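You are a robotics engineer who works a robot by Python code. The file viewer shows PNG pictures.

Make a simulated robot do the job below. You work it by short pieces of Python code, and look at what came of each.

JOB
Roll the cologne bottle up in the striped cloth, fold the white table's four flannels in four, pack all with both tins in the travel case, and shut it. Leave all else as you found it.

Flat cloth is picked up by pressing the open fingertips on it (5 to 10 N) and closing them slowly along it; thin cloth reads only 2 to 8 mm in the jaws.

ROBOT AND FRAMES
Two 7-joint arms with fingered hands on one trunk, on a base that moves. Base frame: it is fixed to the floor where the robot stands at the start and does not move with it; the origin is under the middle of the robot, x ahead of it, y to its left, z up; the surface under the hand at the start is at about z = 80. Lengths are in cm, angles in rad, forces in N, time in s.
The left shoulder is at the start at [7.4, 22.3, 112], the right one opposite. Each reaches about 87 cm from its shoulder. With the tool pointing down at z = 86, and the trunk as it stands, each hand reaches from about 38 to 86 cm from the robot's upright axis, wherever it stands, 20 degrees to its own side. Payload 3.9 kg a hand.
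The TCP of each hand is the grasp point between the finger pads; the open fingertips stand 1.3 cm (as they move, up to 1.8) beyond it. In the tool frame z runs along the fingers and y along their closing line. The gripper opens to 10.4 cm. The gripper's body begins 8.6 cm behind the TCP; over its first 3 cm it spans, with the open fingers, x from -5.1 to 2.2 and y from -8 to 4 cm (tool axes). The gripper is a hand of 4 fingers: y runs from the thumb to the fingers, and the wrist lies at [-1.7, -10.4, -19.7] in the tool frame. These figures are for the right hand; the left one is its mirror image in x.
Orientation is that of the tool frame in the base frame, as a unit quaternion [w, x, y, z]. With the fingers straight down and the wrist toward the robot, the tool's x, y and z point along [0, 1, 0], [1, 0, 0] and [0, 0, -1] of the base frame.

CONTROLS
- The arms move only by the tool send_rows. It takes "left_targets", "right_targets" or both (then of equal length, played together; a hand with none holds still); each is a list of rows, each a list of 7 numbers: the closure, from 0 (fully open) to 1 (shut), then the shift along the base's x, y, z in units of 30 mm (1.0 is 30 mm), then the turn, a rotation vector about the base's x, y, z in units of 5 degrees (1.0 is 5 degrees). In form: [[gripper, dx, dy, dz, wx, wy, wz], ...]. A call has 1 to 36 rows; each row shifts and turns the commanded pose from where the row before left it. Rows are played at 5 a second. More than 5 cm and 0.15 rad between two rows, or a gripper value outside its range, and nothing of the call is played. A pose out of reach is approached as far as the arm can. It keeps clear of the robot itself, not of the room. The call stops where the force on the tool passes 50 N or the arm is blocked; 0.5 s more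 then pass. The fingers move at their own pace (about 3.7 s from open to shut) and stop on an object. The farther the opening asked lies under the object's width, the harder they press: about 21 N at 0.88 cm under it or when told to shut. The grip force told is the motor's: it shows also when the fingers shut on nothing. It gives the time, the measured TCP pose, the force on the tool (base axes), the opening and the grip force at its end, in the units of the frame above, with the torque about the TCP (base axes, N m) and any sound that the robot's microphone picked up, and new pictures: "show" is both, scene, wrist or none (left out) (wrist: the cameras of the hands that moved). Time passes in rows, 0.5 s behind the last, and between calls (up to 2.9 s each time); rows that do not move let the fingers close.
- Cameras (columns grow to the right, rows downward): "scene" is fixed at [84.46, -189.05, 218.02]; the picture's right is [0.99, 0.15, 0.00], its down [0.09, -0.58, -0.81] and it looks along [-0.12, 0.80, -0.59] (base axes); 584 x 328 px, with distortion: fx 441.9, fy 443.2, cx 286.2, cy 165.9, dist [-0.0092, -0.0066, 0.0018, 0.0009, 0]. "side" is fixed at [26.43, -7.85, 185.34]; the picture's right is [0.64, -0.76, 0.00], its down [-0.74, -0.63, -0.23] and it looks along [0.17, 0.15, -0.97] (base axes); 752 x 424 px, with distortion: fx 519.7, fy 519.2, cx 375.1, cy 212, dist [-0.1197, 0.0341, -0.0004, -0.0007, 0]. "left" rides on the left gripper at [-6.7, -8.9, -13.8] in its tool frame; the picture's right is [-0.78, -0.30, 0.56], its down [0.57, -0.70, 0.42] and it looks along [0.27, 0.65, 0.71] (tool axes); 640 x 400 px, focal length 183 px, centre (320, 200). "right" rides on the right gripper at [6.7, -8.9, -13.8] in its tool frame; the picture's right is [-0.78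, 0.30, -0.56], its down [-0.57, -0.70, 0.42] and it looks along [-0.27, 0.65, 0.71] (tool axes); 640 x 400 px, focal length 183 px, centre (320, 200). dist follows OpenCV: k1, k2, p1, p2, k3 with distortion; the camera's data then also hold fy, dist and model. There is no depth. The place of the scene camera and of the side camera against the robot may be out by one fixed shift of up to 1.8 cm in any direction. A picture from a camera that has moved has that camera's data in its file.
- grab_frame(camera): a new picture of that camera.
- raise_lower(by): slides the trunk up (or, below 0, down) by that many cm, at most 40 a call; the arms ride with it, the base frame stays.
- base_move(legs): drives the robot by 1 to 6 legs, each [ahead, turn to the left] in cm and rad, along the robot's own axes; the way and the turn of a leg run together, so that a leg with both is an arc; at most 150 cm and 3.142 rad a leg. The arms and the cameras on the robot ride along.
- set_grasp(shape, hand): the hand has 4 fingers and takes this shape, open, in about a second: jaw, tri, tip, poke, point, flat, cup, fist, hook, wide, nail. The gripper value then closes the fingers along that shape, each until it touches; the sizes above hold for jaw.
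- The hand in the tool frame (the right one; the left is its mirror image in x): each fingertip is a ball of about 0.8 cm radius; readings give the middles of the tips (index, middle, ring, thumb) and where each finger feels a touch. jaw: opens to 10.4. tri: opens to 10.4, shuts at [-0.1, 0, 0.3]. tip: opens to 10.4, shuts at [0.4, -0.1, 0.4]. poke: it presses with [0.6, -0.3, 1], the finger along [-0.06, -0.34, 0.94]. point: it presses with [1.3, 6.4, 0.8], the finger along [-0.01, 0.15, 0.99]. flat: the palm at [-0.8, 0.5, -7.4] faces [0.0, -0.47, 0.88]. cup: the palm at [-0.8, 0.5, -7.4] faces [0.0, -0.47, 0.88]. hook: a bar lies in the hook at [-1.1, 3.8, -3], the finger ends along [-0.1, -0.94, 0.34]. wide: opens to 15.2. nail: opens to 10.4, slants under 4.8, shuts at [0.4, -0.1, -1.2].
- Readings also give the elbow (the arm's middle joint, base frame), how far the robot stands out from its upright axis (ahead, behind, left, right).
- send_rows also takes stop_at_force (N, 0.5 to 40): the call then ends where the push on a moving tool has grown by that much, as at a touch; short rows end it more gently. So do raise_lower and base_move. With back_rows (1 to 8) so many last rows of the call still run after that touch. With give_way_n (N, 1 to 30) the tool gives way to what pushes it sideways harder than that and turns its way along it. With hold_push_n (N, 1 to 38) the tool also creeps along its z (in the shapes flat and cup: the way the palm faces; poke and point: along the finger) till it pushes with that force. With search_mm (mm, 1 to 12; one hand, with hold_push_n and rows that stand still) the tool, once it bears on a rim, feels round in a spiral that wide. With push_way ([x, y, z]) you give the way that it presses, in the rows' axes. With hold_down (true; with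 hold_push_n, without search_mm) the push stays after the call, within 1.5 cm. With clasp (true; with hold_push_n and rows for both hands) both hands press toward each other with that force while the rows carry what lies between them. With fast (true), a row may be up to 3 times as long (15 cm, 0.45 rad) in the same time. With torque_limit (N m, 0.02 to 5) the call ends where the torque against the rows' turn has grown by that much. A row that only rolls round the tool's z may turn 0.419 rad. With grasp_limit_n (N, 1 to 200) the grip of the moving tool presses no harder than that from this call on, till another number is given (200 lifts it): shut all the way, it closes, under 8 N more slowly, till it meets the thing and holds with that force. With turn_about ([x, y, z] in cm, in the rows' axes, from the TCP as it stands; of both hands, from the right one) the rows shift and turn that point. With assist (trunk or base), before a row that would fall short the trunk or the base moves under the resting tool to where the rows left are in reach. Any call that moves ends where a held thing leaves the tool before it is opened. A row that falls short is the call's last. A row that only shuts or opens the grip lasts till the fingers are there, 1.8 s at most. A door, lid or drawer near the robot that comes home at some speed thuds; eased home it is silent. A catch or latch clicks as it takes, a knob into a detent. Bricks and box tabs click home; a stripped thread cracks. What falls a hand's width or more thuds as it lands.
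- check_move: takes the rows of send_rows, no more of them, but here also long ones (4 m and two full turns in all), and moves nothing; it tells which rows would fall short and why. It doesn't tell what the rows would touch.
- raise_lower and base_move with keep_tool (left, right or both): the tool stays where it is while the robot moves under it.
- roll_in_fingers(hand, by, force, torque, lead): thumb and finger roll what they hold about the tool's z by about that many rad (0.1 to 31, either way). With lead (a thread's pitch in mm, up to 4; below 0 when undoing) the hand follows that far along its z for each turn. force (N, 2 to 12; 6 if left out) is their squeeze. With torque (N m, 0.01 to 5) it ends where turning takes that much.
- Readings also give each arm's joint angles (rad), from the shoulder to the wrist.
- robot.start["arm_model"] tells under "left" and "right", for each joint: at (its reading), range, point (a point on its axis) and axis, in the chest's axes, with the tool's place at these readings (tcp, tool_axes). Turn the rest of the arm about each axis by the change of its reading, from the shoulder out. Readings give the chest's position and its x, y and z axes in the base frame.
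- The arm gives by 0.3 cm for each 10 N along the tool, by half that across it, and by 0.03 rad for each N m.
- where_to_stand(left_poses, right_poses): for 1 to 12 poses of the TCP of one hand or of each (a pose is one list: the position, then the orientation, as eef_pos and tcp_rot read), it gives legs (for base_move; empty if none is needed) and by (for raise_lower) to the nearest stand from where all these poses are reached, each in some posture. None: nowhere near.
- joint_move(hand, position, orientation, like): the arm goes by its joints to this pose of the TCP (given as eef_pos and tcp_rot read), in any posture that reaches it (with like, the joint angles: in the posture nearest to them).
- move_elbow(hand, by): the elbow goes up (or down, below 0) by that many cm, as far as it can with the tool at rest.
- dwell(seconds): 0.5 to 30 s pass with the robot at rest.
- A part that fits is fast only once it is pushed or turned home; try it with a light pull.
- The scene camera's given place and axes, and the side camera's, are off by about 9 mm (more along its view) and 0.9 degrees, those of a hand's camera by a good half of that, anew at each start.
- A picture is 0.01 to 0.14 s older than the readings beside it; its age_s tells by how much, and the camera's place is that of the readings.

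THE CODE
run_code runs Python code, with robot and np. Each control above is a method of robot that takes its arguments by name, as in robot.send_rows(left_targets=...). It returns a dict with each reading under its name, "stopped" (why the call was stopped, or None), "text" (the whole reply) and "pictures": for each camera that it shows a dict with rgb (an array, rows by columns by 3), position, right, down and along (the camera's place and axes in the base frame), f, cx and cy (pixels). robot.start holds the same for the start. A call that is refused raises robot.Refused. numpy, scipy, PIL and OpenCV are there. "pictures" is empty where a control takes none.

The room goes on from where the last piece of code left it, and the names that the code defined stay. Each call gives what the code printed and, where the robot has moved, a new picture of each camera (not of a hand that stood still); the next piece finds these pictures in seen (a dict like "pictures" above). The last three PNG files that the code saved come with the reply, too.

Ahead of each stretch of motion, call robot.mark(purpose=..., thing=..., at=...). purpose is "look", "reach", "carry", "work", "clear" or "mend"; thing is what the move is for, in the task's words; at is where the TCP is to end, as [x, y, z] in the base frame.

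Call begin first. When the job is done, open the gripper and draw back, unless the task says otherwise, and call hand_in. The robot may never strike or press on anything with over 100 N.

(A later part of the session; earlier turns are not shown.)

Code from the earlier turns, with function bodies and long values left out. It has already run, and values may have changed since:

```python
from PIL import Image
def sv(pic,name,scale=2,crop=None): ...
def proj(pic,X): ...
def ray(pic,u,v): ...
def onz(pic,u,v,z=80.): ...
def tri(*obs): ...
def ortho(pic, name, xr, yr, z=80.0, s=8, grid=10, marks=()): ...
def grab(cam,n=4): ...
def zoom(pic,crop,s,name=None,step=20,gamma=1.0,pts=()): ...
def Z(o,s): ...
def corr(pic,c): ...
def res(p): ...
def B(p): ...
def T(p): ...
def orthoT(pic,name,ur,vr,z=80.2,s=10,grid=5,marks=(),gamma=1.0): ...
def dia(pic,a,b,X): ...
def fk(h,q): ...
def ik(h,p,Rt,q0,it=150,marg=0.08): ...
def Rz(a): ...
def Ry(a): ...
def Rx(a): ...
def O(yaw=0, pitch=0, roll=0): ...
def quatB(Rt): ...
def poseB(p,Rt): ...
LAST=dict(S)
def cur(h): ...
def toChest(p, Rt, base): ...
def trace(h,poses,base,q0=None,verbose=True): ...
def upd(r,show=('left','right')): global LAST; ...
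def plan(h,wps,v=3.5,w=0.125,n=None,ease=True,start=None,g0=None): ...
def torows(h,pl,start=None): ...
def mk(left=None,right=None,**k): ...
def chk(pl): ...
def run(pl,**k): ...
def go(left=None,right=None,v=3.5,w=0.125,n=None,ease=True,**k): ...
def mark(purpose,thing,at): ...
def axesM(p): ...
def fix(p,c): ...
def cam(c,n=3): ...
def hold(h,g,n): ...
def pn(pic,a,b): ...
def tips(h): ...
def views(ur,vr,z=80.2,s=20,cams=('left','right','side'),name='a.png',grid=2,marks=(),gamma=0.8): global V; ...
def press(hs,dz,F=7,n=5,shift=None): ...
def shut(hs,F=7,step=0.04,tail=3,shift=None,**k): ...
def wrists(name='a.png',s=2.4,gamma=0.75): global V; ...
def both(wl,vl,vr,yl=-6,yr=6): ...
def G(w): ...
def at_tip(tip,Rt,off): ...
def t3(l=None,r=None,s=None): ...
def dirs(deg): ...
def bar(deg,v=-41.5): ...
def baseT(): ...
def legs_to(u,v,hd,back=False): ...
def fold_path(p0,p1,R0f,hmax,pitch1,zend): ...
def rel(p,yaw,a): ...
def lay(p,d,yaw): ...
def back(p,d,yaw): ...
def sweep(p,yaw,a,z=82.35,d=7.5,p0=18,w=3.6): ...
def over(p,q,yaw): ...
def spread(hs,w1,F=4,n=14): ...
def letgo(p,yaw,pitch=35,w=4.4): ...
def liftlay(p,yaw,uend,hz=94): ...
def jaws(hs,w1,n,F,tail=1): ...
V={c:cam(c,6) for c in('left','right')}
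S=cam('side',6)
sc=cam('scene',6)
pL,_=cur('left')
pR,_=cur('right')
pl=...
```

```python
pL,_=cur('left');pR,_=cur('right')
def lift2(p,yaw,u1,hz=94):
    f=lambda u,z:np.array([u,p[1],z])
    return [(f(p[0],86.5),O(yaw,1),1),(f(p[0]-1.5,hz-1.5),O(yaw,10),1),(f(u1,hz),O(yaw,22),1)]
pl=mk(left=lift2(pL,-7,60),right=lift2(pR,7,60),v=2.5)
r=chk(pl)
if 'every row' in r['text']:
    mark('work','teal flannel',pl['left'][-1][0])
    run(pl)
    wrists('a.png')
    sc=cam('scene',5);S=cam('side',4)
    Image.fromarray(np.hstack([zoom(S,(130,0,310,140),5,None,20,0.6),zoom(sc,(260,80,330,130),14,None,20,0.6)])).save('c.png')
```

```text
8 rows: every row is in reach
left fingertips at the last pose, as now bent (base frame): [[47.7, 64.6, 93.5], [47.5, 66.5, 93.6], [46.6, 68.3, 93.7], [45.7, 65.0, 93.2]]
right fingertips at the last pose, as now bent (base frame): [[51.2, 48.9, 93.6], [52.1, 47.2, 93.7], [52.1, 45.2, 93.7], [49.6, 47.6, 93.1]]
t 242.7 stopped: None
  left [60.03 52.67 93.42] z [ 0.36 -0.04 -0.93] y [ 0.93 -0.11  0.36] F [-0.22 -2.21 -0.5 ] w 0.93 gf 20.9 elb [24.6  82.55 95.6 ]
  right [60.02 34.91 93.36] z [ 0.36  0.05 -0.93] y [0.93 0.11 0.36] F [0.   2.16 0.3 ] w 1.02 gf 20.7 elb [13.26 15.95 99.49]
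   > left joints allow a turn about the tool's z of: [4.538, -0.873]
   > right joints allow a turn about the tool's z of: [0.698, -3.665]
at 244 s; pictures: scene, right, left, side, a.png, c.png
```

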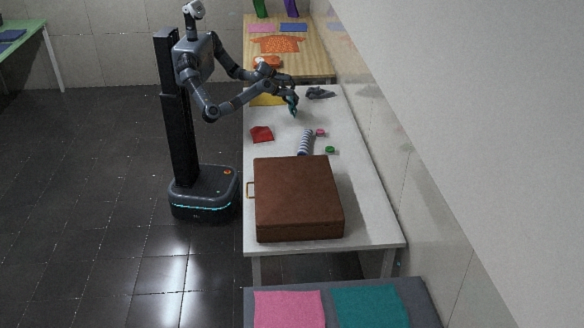

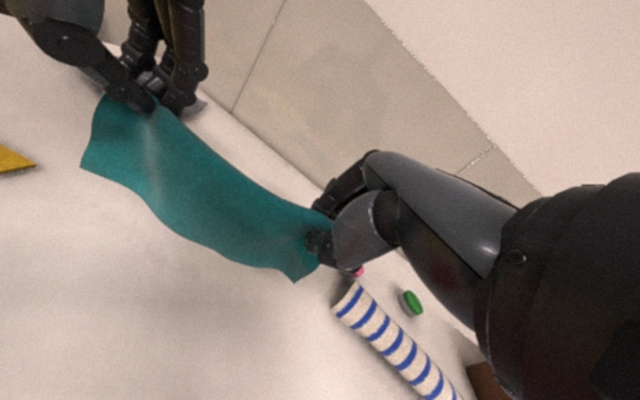

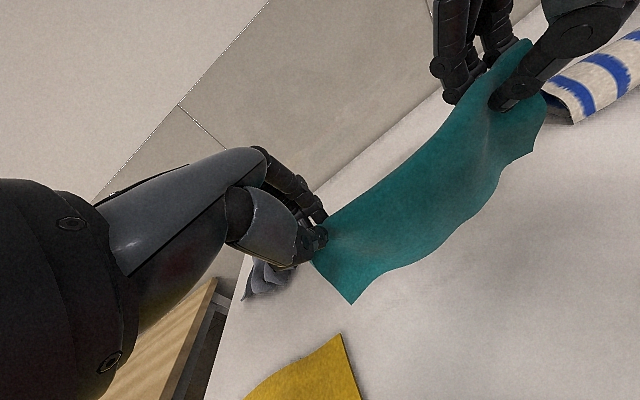

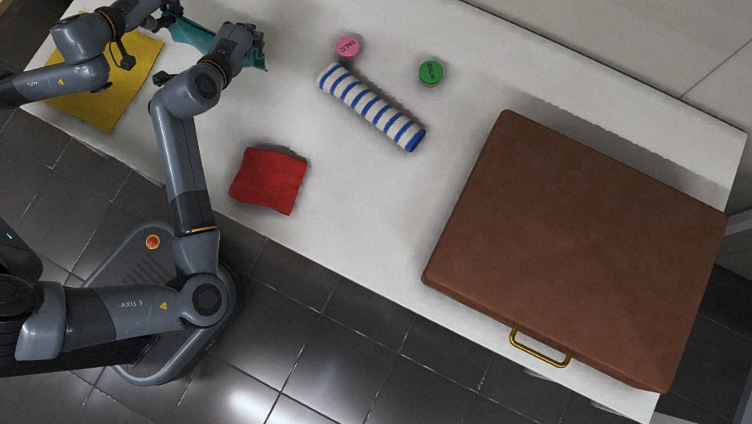

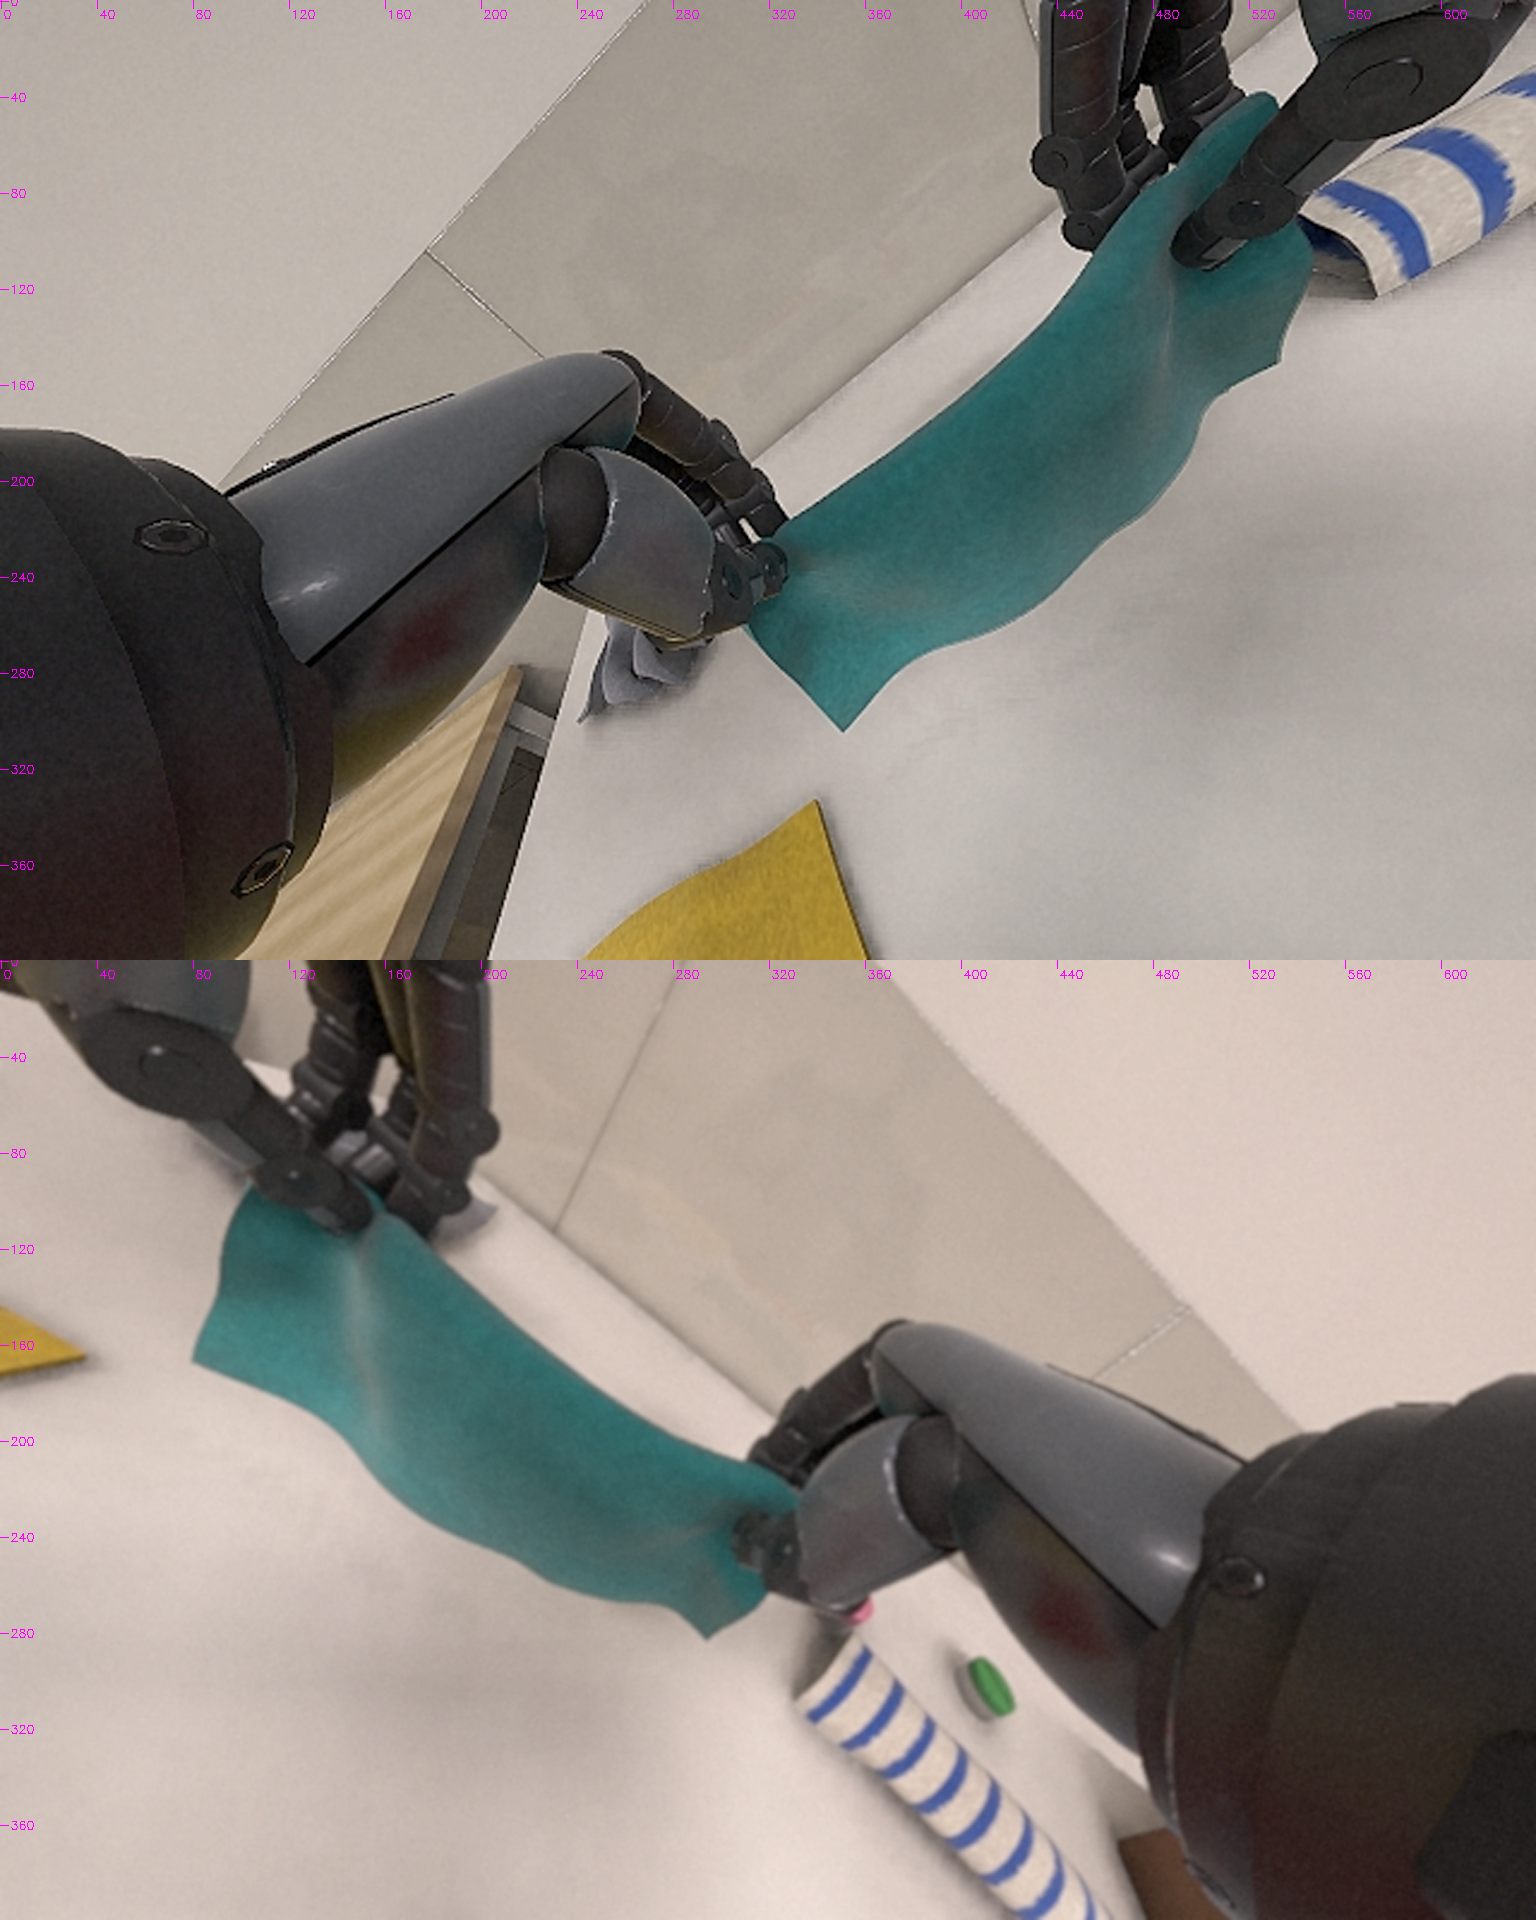

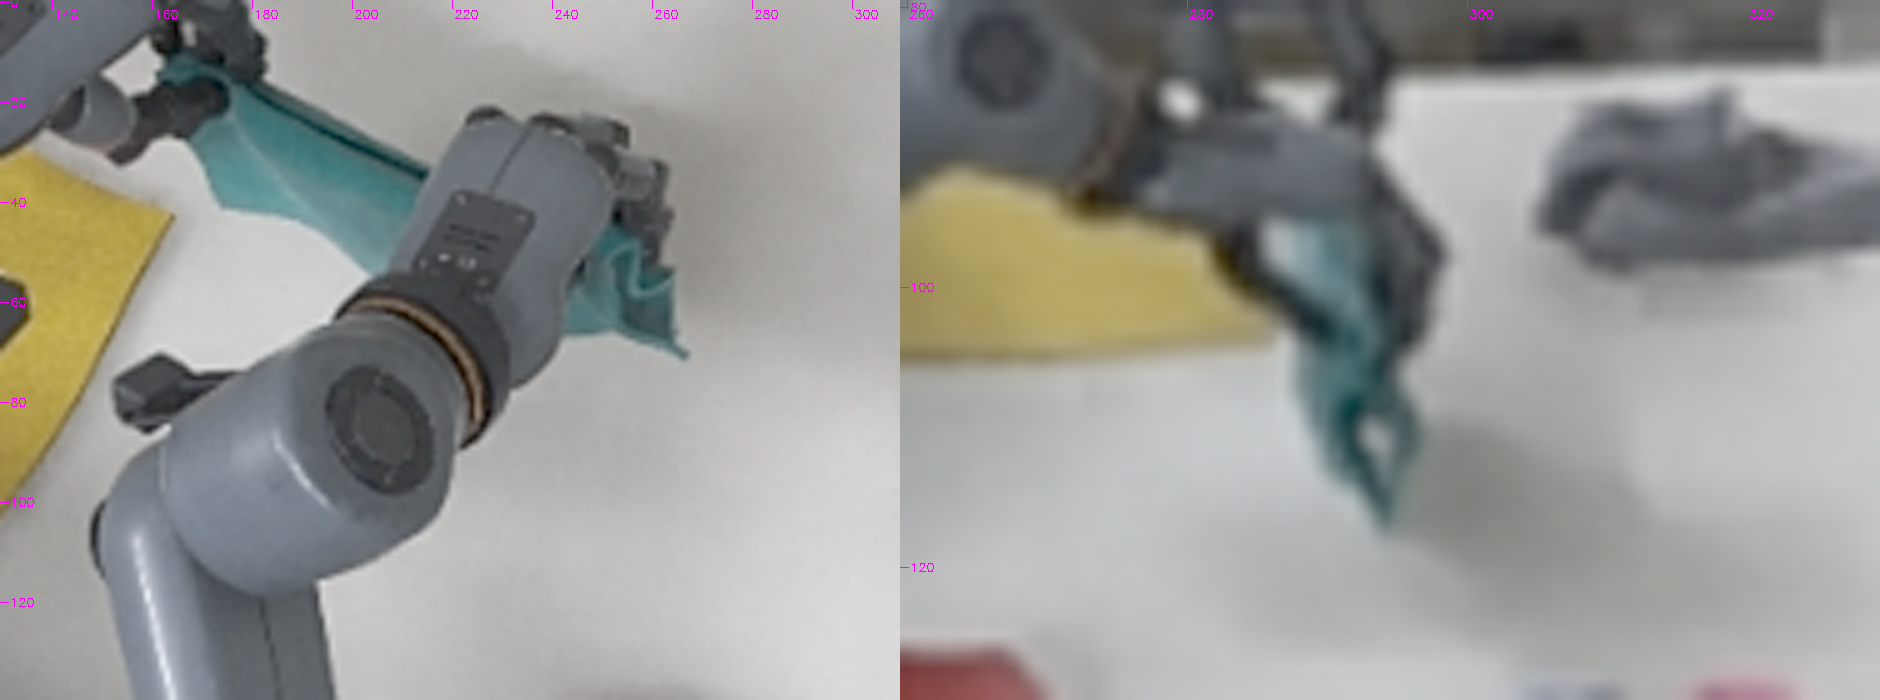

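```python
pL,_=cur('left');pR,_=cur('right')
def lay2(p,yaw,uend,dv=0):
    f=lambda u,z:np.array([u,p[1]+dv,z])
    return [(f(uend+11.5,89.5),O(yaw,30),1),(f(uend+7.5,86),O(yaw,34),1),(f(uend+3,83.4),O(yaw,35),1),(f(uend,82.5),O(yaw,35),1)]
pl=mk(left=lay2(pL,-7,47,-0.15),right=lay2(pR,7,47,0.15),v=2.0)
r=chk(pl)
if 'every row' in r['text']:
    run(pl)
    pL,_=cur('left');pR,_=cur('right')
    pl=mk(left=letgo(pL,-7,w=4.6),right=letgo(pR,7,w=4.6),v=1.6)
    r=chk(pl)
    if 'every row' in r['text']:
        mark('clear','teal flannel',pl['left'][-1][0])
        run(pl)
    wrists('a.png')
    S=cam('side',5)
    orthoT(S,'b.png',(36,64),(26,62),80.6,26,2,(),0.7)
```

```text
11 rows: every row is in reach
left fingertips at the last pose, as now bent (base frame): [[35.0, 61.4, 83.0], [34.7, 63.3, 83.0], [33.8, 65.1, 83.0], [33.2, 61.8, 82.3]]
right fingertips at the last pose, as now bent (base frame): [[38.6, 46.1, 83.1], [39.3, 44.3, 83.1], [39.2, 42.2, 83.0], [37.1, 44.8, 82.3]]
t 246.5 stopped: None
  left [46.95 52.59 82.5 ] z [ 0.57 -0.07 -0.82] y [ 0.81 -0.09  0.57] F [ 0.43 -1.64 -0.2 ] w 0.93 gf 20.9 elb [11.67 87.05 93.41]
  right [46.89 34.93 82.6 ] z [ 0.57  0.07 -0.82] y [0.81 0.1  0.57] F [-0.26  1.5   0.2 ] w 0.99 gf 20.9 elb [-6.04 22.5  93.1 ]
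   > left joints allow a turn about the tool's z of: [2.618, -1.047]
   > right joints allow a turn about the tool's z of: [0.524, -4.538]
12 rows: every row is in reach
left fingertips at the last pose, as now bent (base frame): [[31.6, 61.0, 86.8], [31.3, 62.9, 86.8], [30.4, 64.7, 86.9], [29.8, 61.4, 86.4]]
right fingertips at the last pose, as now bent (base frame): [[35.3, 44.9, 86.9], [36.1, 43.1, 86.9], [36.0, 41.1, 86.9], [33.8, 43.6, 86.4]]
t 249.3 stopped: None
  left [43.45 53.05 86.54] z [ 0.45 -0.06 -0.89] y [ 0.88 -0.11  0.46] F [0.12 0.49 0.1 ] w 4.54 gf 0.0 elb [10.4  87.25 93.51]
  right [43.42 34.54 86.56] z [ 0.46  0.06 -0.89] y [0.88 0.1  0.46] F [-0.12 -0.07  0.  ] w 4.45 gf 0.1 elb [-5.9  16.22 96.31]
   > left joints allow a turn about the tool's z of: [5.934, -1.047]
   > right joints allow a turn about the tool's z of: [0.698, -4.189]
at 249 s; pictures: scene, right, left, side, a.png, b.png
```

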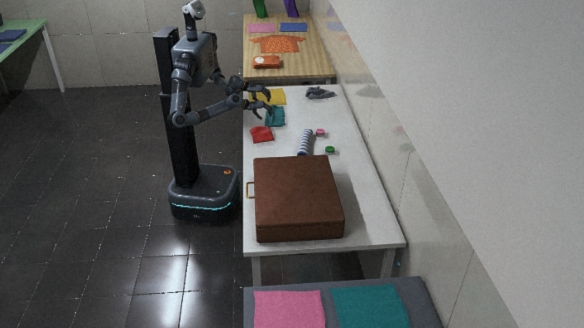

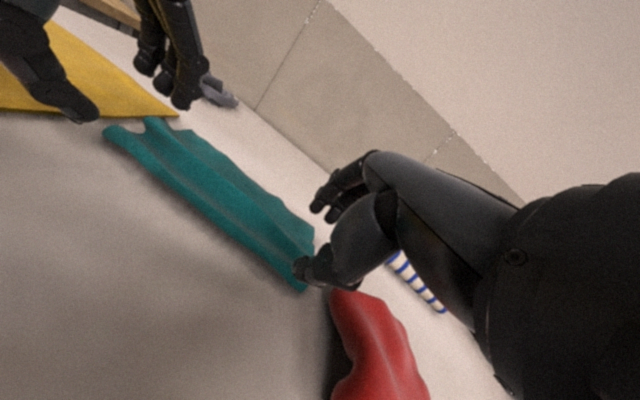

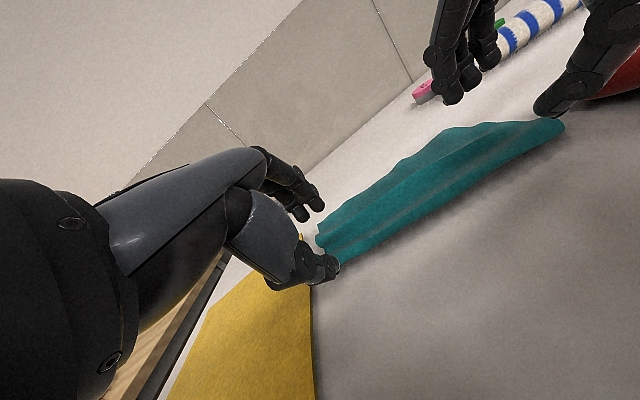

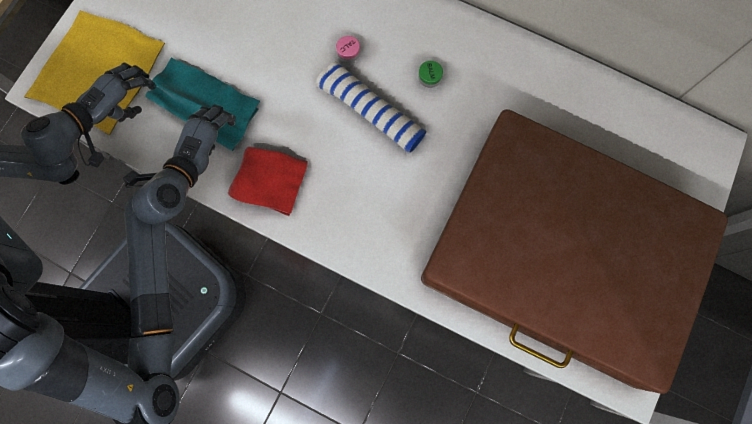

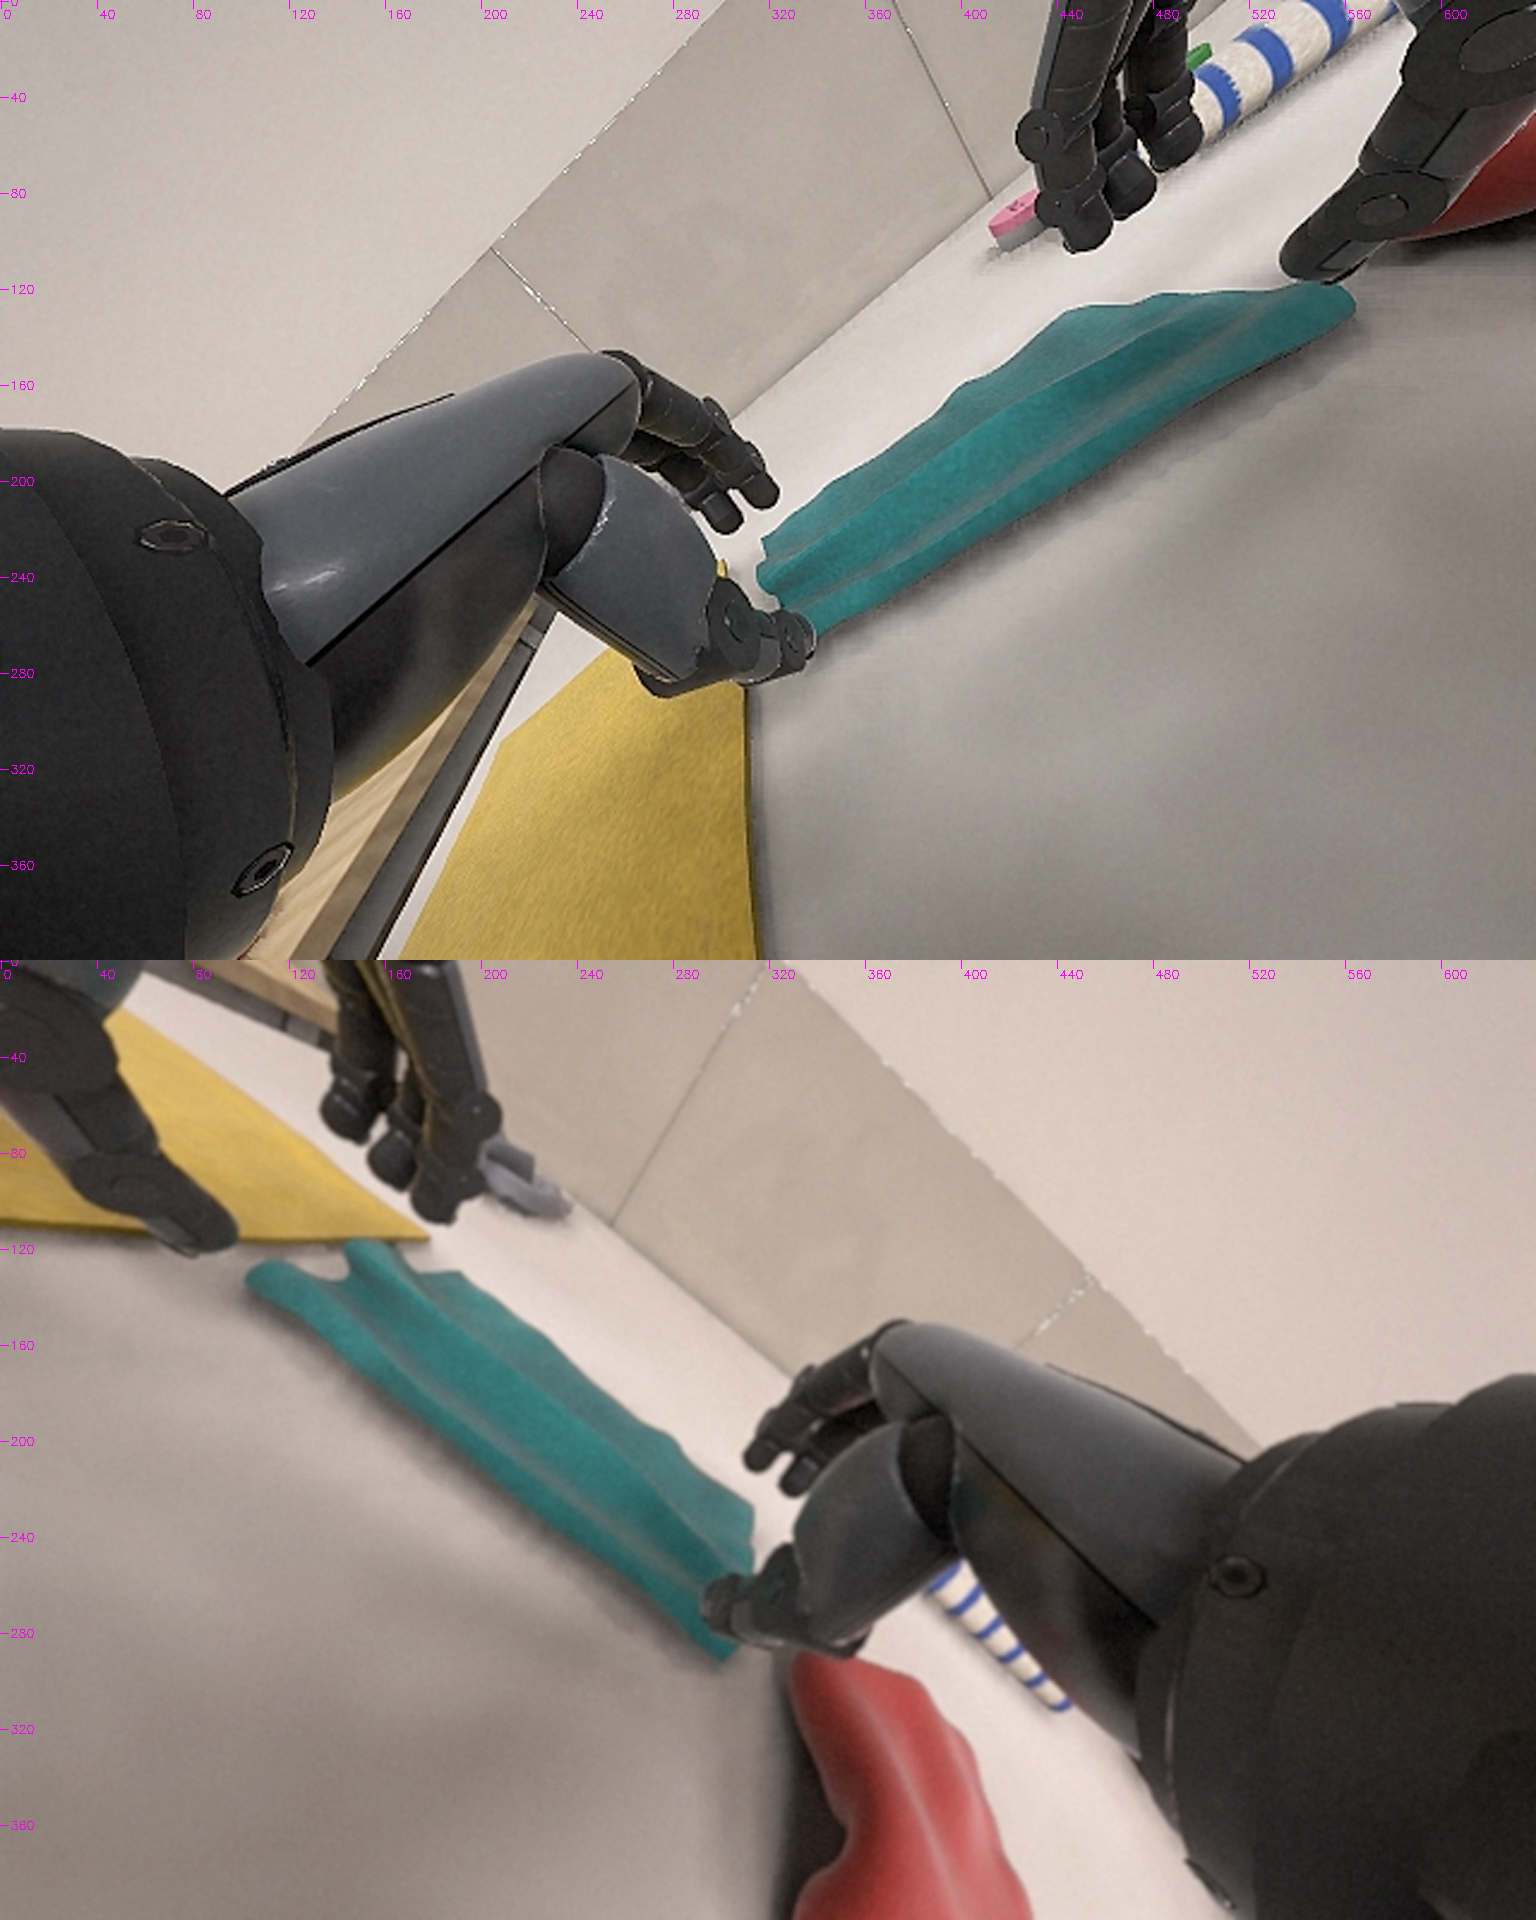

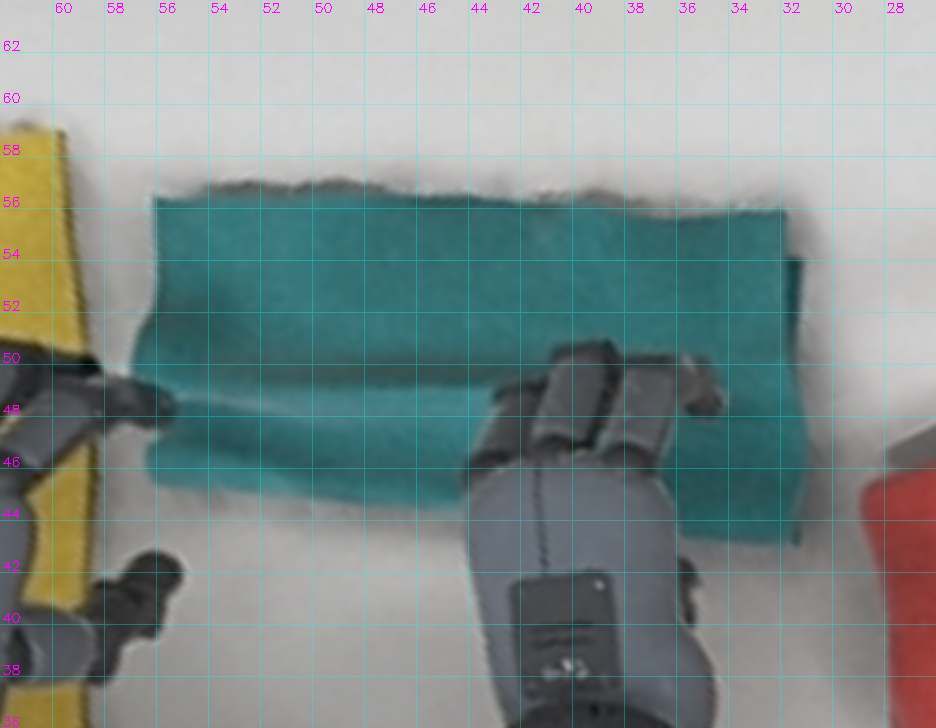

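```python
pl=mk(left=[((48,52,87),O(-6,12),G(2.5)),((52.8,50.8,85),O(-4,-1),G(0.7)),((53.2,50.6,82.7),O(-4,-2),G(0.6))],
      right=[((42,27,91),O(3,18),G(4.6)),((40,10,99),O(-6,6),G(4.6)),((40,5,101),O(-8,0),G(4.6))],v=3.2)
r=chk(pl)
if 'every row' in r['text']:
    mark('mend','teal flannel',(49.3,50.9,81.6))
    run(pl)
    press(('left',),1.1,F=3.5,n=1)
    print(tips('left'))
    pl=spread(('left',),8.4,n=15)
    run(pl,hold_push_n=3.5)
    print(tips('left'))
    wrists('a.png')
    S=cam('side',5)
    orthoT(S,'b.png',(36,64),(26,62),80.6,26,2,(),0.7)
```

```text
13 rows: every row is in reach
left fingertips at the last pose, as now bent (base frame): [[43.2, 61.0, 82.2], [42.9, 63.1, 82.2], [42.6, 65.2, 82.6], [36.9, 61.0, 82.5]]
right fingertips at the last pose, as now bent (base frame): [[40.7, 15.4, 100.6], [41.0, 13.3, 100.6], [41.2, 11.2, 101.0], [34.7, 13.8, 100.7]]
t 252.4 stopped: None
  left [53.26 50.57 82.62] z [-0.04  0.   -1.  ] y [ 1.   -0.07 -0.04] F [0.38 0.32 0.2 ] w 0.99 gf 6.6 elb [20.84 77.17 92.9 ]
  right [ 40.04   4.99 101.04] z [-0.  0. -1.] y [ 0.99 -0.13 -0.  ] F [-0.1   0.02  0.  ] w 4.45 gf 0.0 elb [ -5.49   3.69 117.01]
   > left joints allow a turn about the tool's z of: [4.189, -1.047]
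   > right joints allow a turn about the tool's z of: [2.443, -3.316]
t 253.4 stopped: None
  left [53.28 50.58 81.67] z [-0.03  0.   -1.  ] y [ 1.   -0.07 -0.03] F [-0.57  1.06  7.7 ] w 0.64 gf 0.0 elb [20.56 77.24 92.81]
   > left joints allow a turn about the tool's z of: [4.189, -1.047]
[[54.23 49.79 81.23]
 [54.32 51.62 81.37]
 [54.56 53.49 81.74]
 [52.03 50.7  81.33]]
t 257.1 stopped: None
  left [49.21 50.84 81.46] z [-0.04  0.   -1.  ] y [ 1.   -0.07 -0.04] F [0.12 0.49 2.5 ] w 8.7 gf 0.0 elb [17.71 78.23 92.  ]
   > left_touch: [-, [0.95, 5.12, 1.25], -, -]
   > left joints allow a turn about the tool's z of: [4.363, -0.873]
[[54.03 49.45 80.9 ]
 [54.18 51.58 80.9 ]
 [54.41 53.86 81.25]
 [43.73 51.24 81.46]]
at 257 s; pictures: scene, right, left, side, a.png, b.png
```

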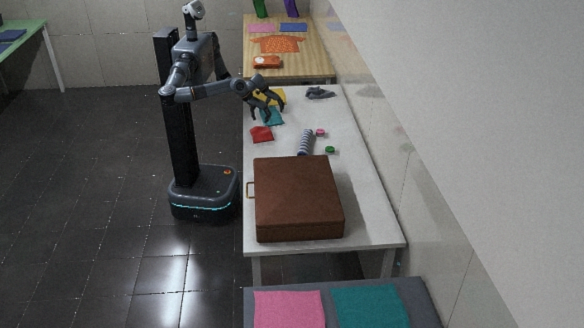

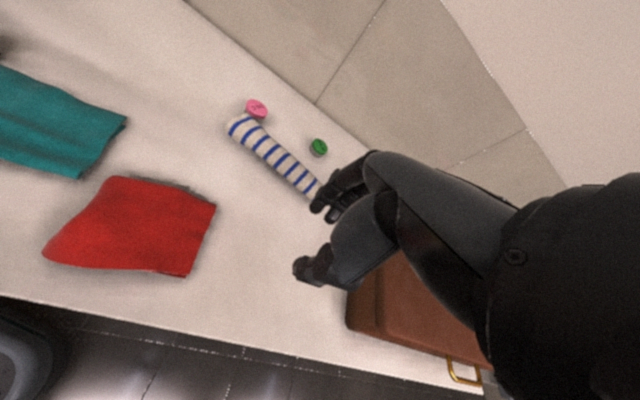

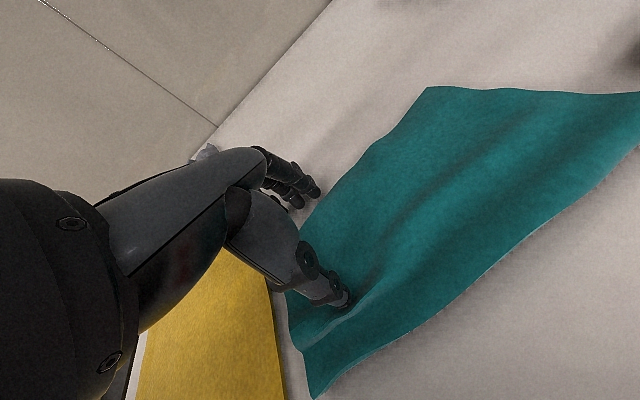

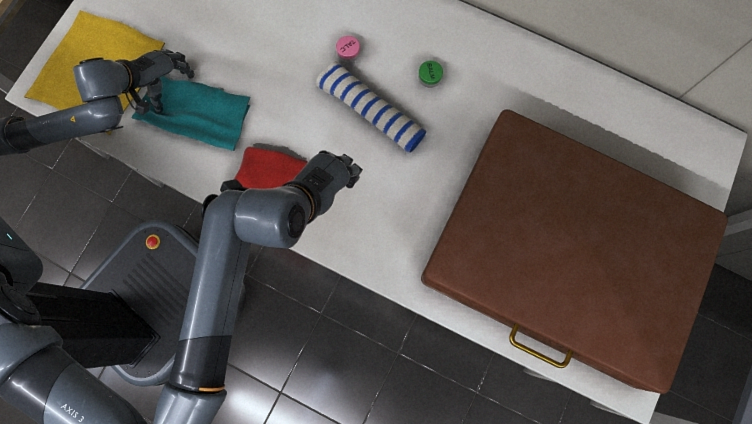

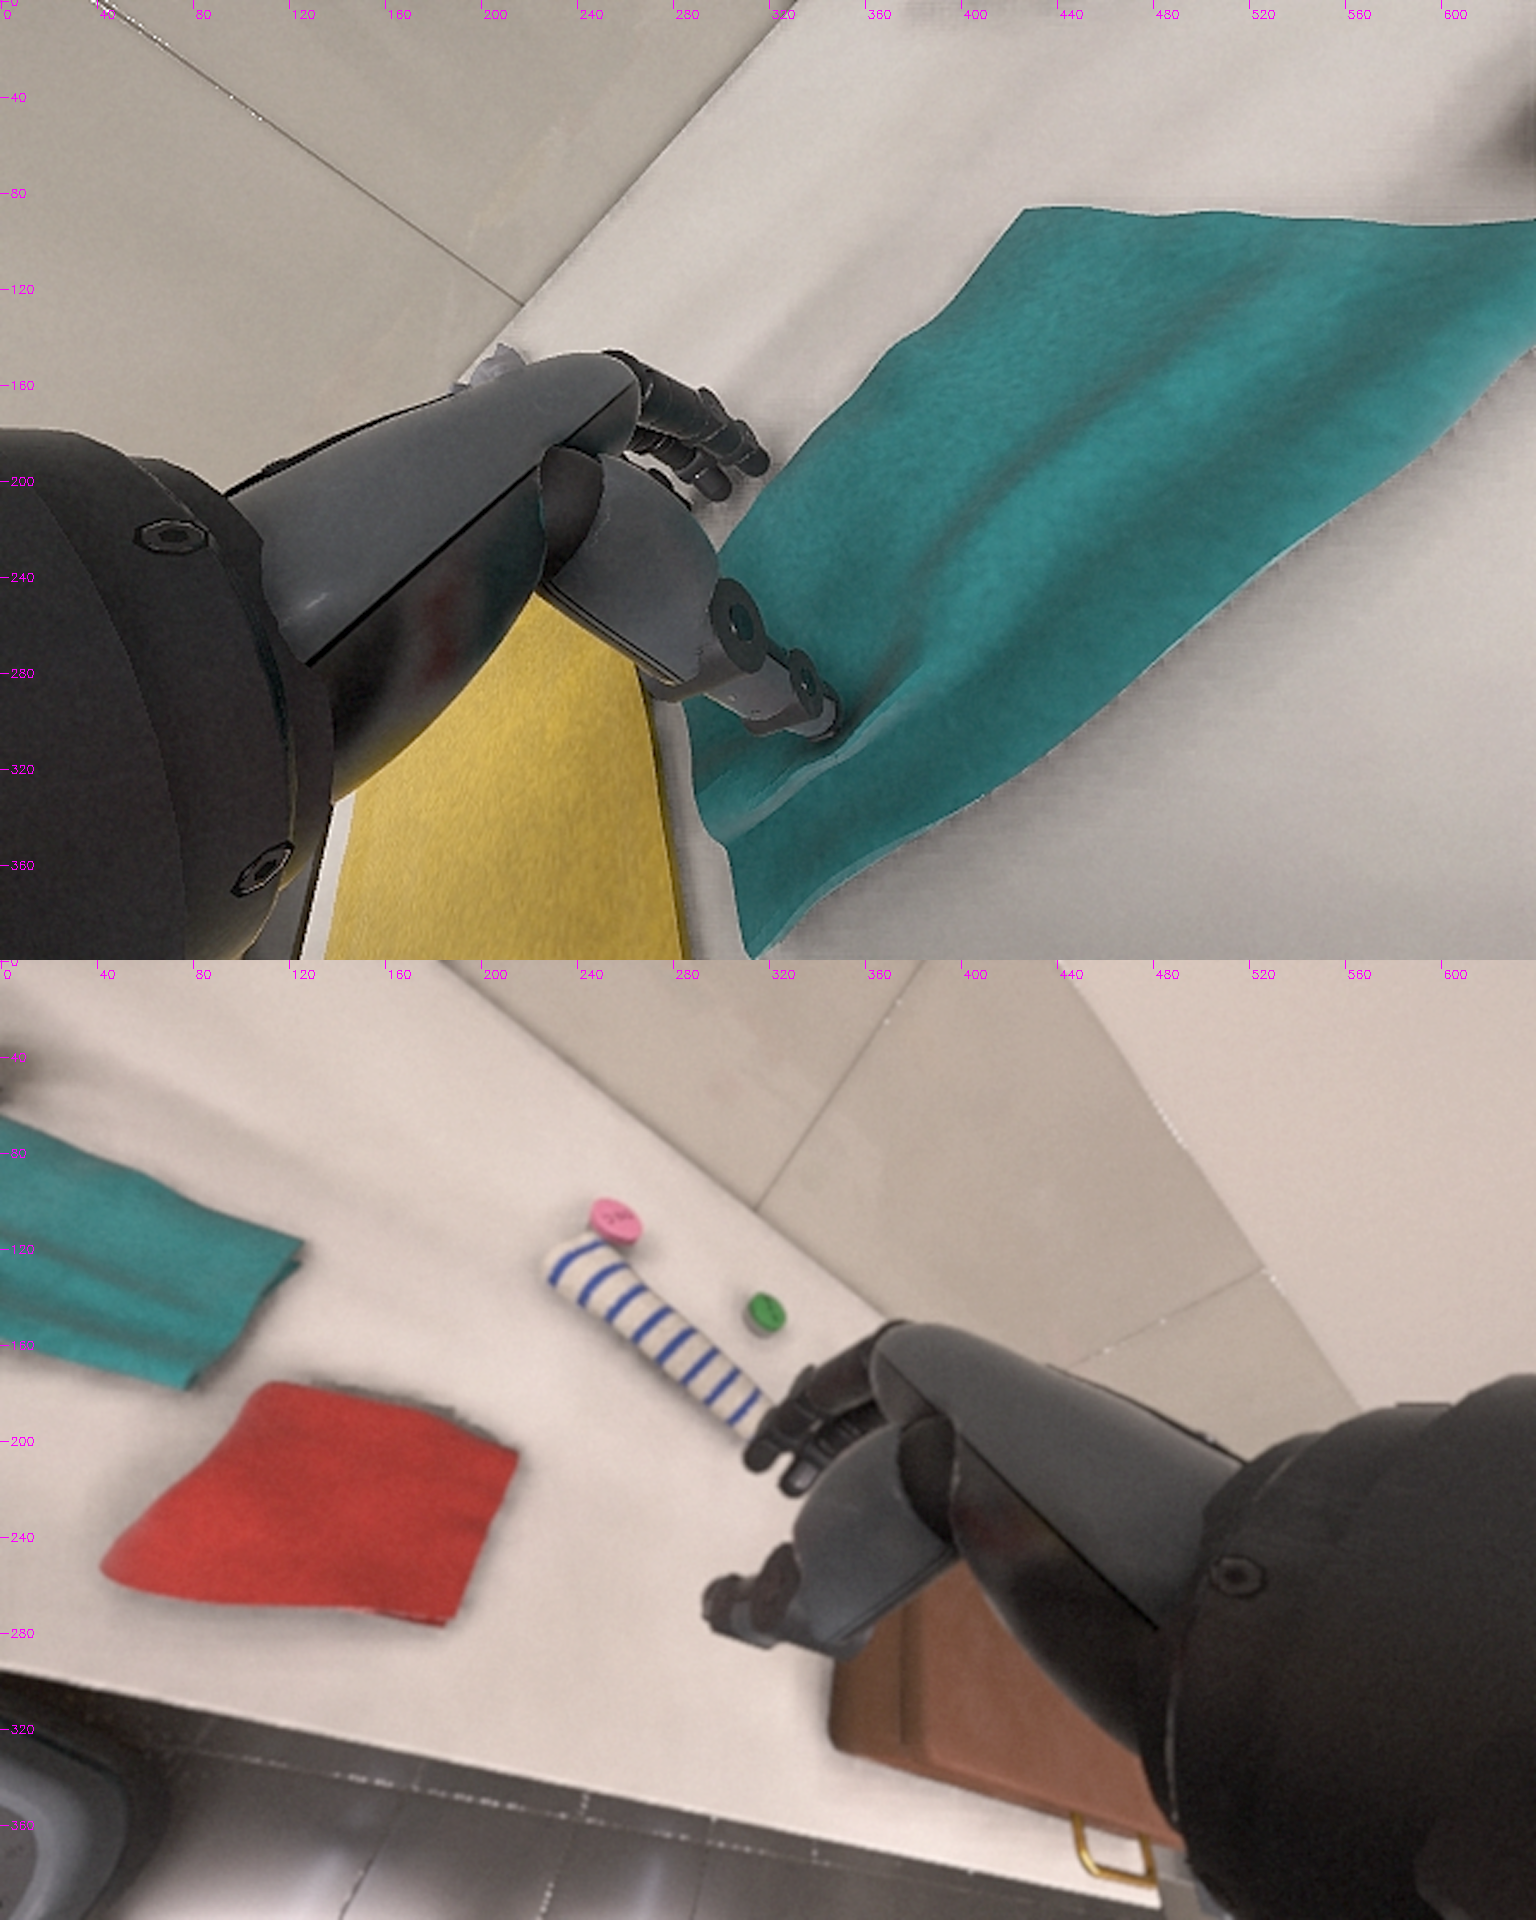

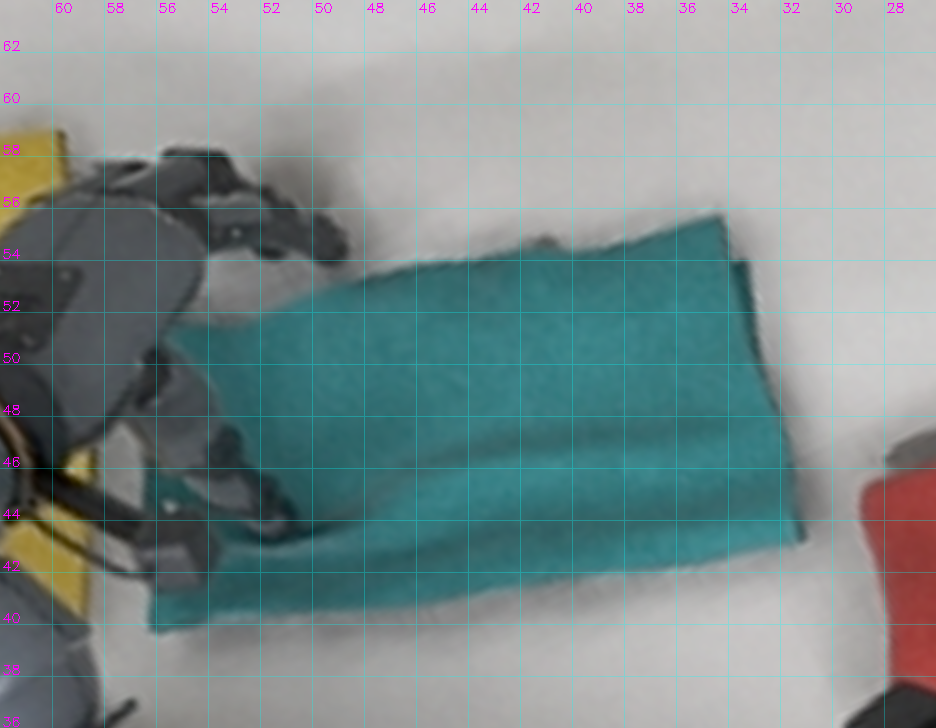

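```python
pL,_=cur('left')
pl=mk(left=[(pL+[0,0,2.8],O(-6,-1),G(8.5)),((48.2,48.5,86),O(-35),G(8)),((47.1,44.6,85),O(-76),G(7.5)),((47.0,44.4,83.2),O(-81.4),G(7.5))],v=3.5)
r=chk(pl)
if 'every row' in r['text']:
    mark('reach','teal flannel',pl['left'][-1][0])
    run(pl)
    views((36,62),(28,60),z=80.5,s=24,cams=('left','side'),name='a.png',marks=[tuple(t[:2]) for t in tips('left')])
```

```text
14 rows: every row is in reach
left fingertips at the last pose, as now bent (base frame): [[36.3, 49.2, 82.7], [38.3, 49.9, 82.7], [40.5, 50.8, 83.1], [33.4, 59.3, 82.9]]
t 260.3 stopped: None
  left [47.1  44.51 83.05] z [ 0. -0. -1.] y [ 0.15 -0.99  0.  ] F [0.41 0.42 0.1 ] w 7.78 gf 0.1 elb [26.17 82.69 96.48]
   > left joints allow a turn about the tool's z of: [3.142, -1.745]
at 260 s; pictures: scene, left, side, a.png
```

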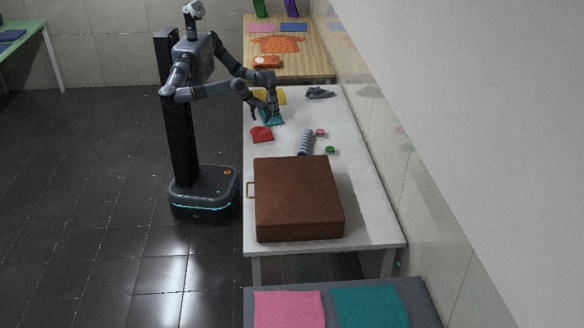

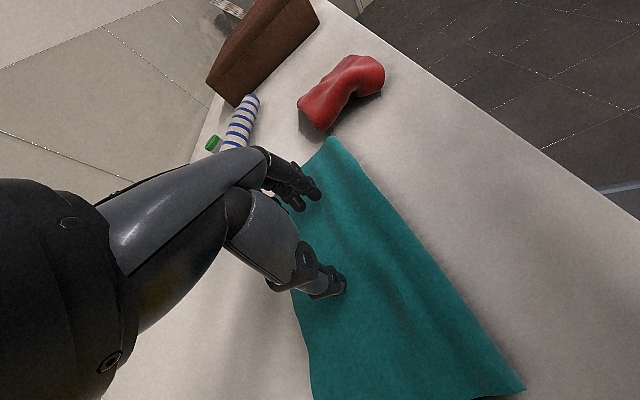

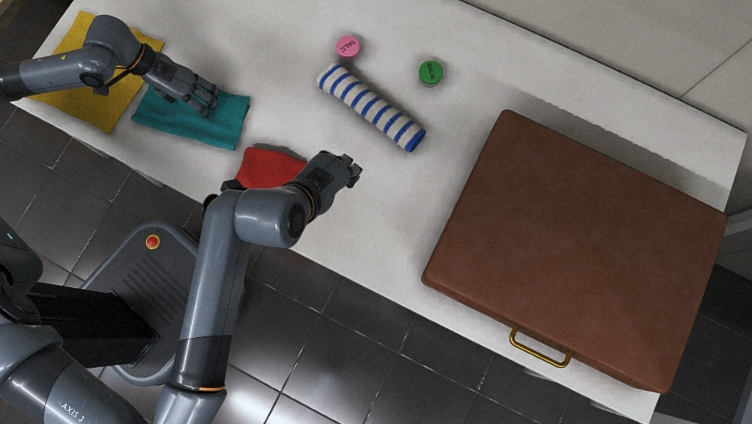

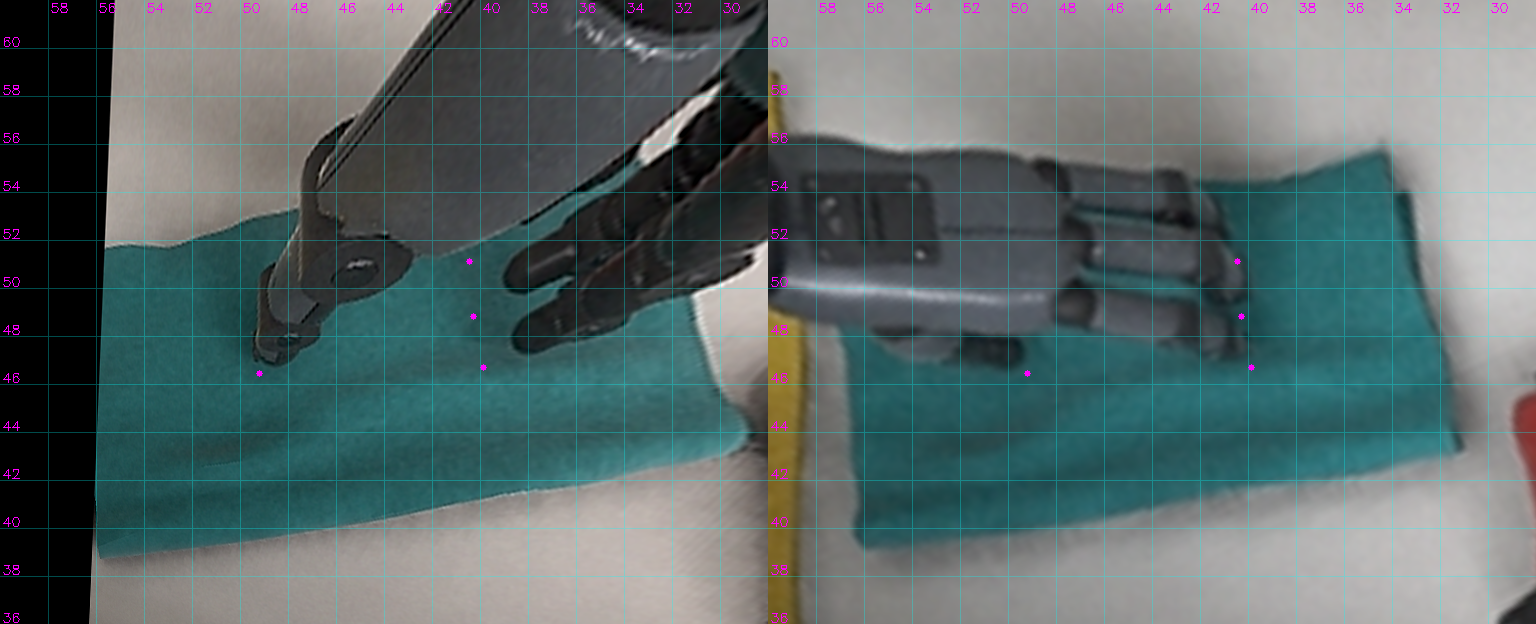

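```python
mark('work','teal flannel',(46.6,44.5,81.5))
press(('left',),1.45,F=7,n=1,shift={'left':(-0.45,-0.05,0)})
print(tips('left'))
shut(('left',),F=7,step=0.04,shift={'left':(0,0.06,0)})
print(tips('left'))
V={'left':cam('left'),'side':cam('side')}
zoom(V['left'],(160,80,560,400),3.5,'a.png',40,0.6)
orthoT(V['side'],'b.png',(36,62),(28,60),80.5,24,2,(),0.7)
```

```text
t 261.4 stopped: None
  left [46.76 44.27 81.6 ] z [ 0.01 -0.   -1.  ] y [ 0.15 -0.99  0.  ] F [ 0.6   0.37 12.9 ] w 7.04 gf 2.7 elb [25.64 82.62 96.19]
   > left joints allow a turn about the tool's z of: [3.142, -1.745]
[[46.32 39.85 81.23]
 [48.45 40.19 81.26]
 [50.59 40.8  81.62]
 [46.16 48.51 81.27]]
t 267.2 stopped: None
  left [46.65 44.25 81.66] z [ 0. -0. -1.] y [ 0.15 -0.99  0.  ] F [-0.04 -1.02  6.5 ] w 1.5 gf 20.6 elb [25.74 82.59 96.2 ]
   > left_mean force: [0.21, -0.35, 7.25]
   > right_mean force: [-0.39, -0.08, 0.2]
   > left joints allow a turn about the tool's z of: [3.142, -1.745]
[[46.12 42.69 81.28]
 [47.99 42.66 81.38]
 [49.91 43.44 81.53]
 [46.34 45.09 81.59]]
at 267 s; pictures: scene, left, side, a.png, b.png
```

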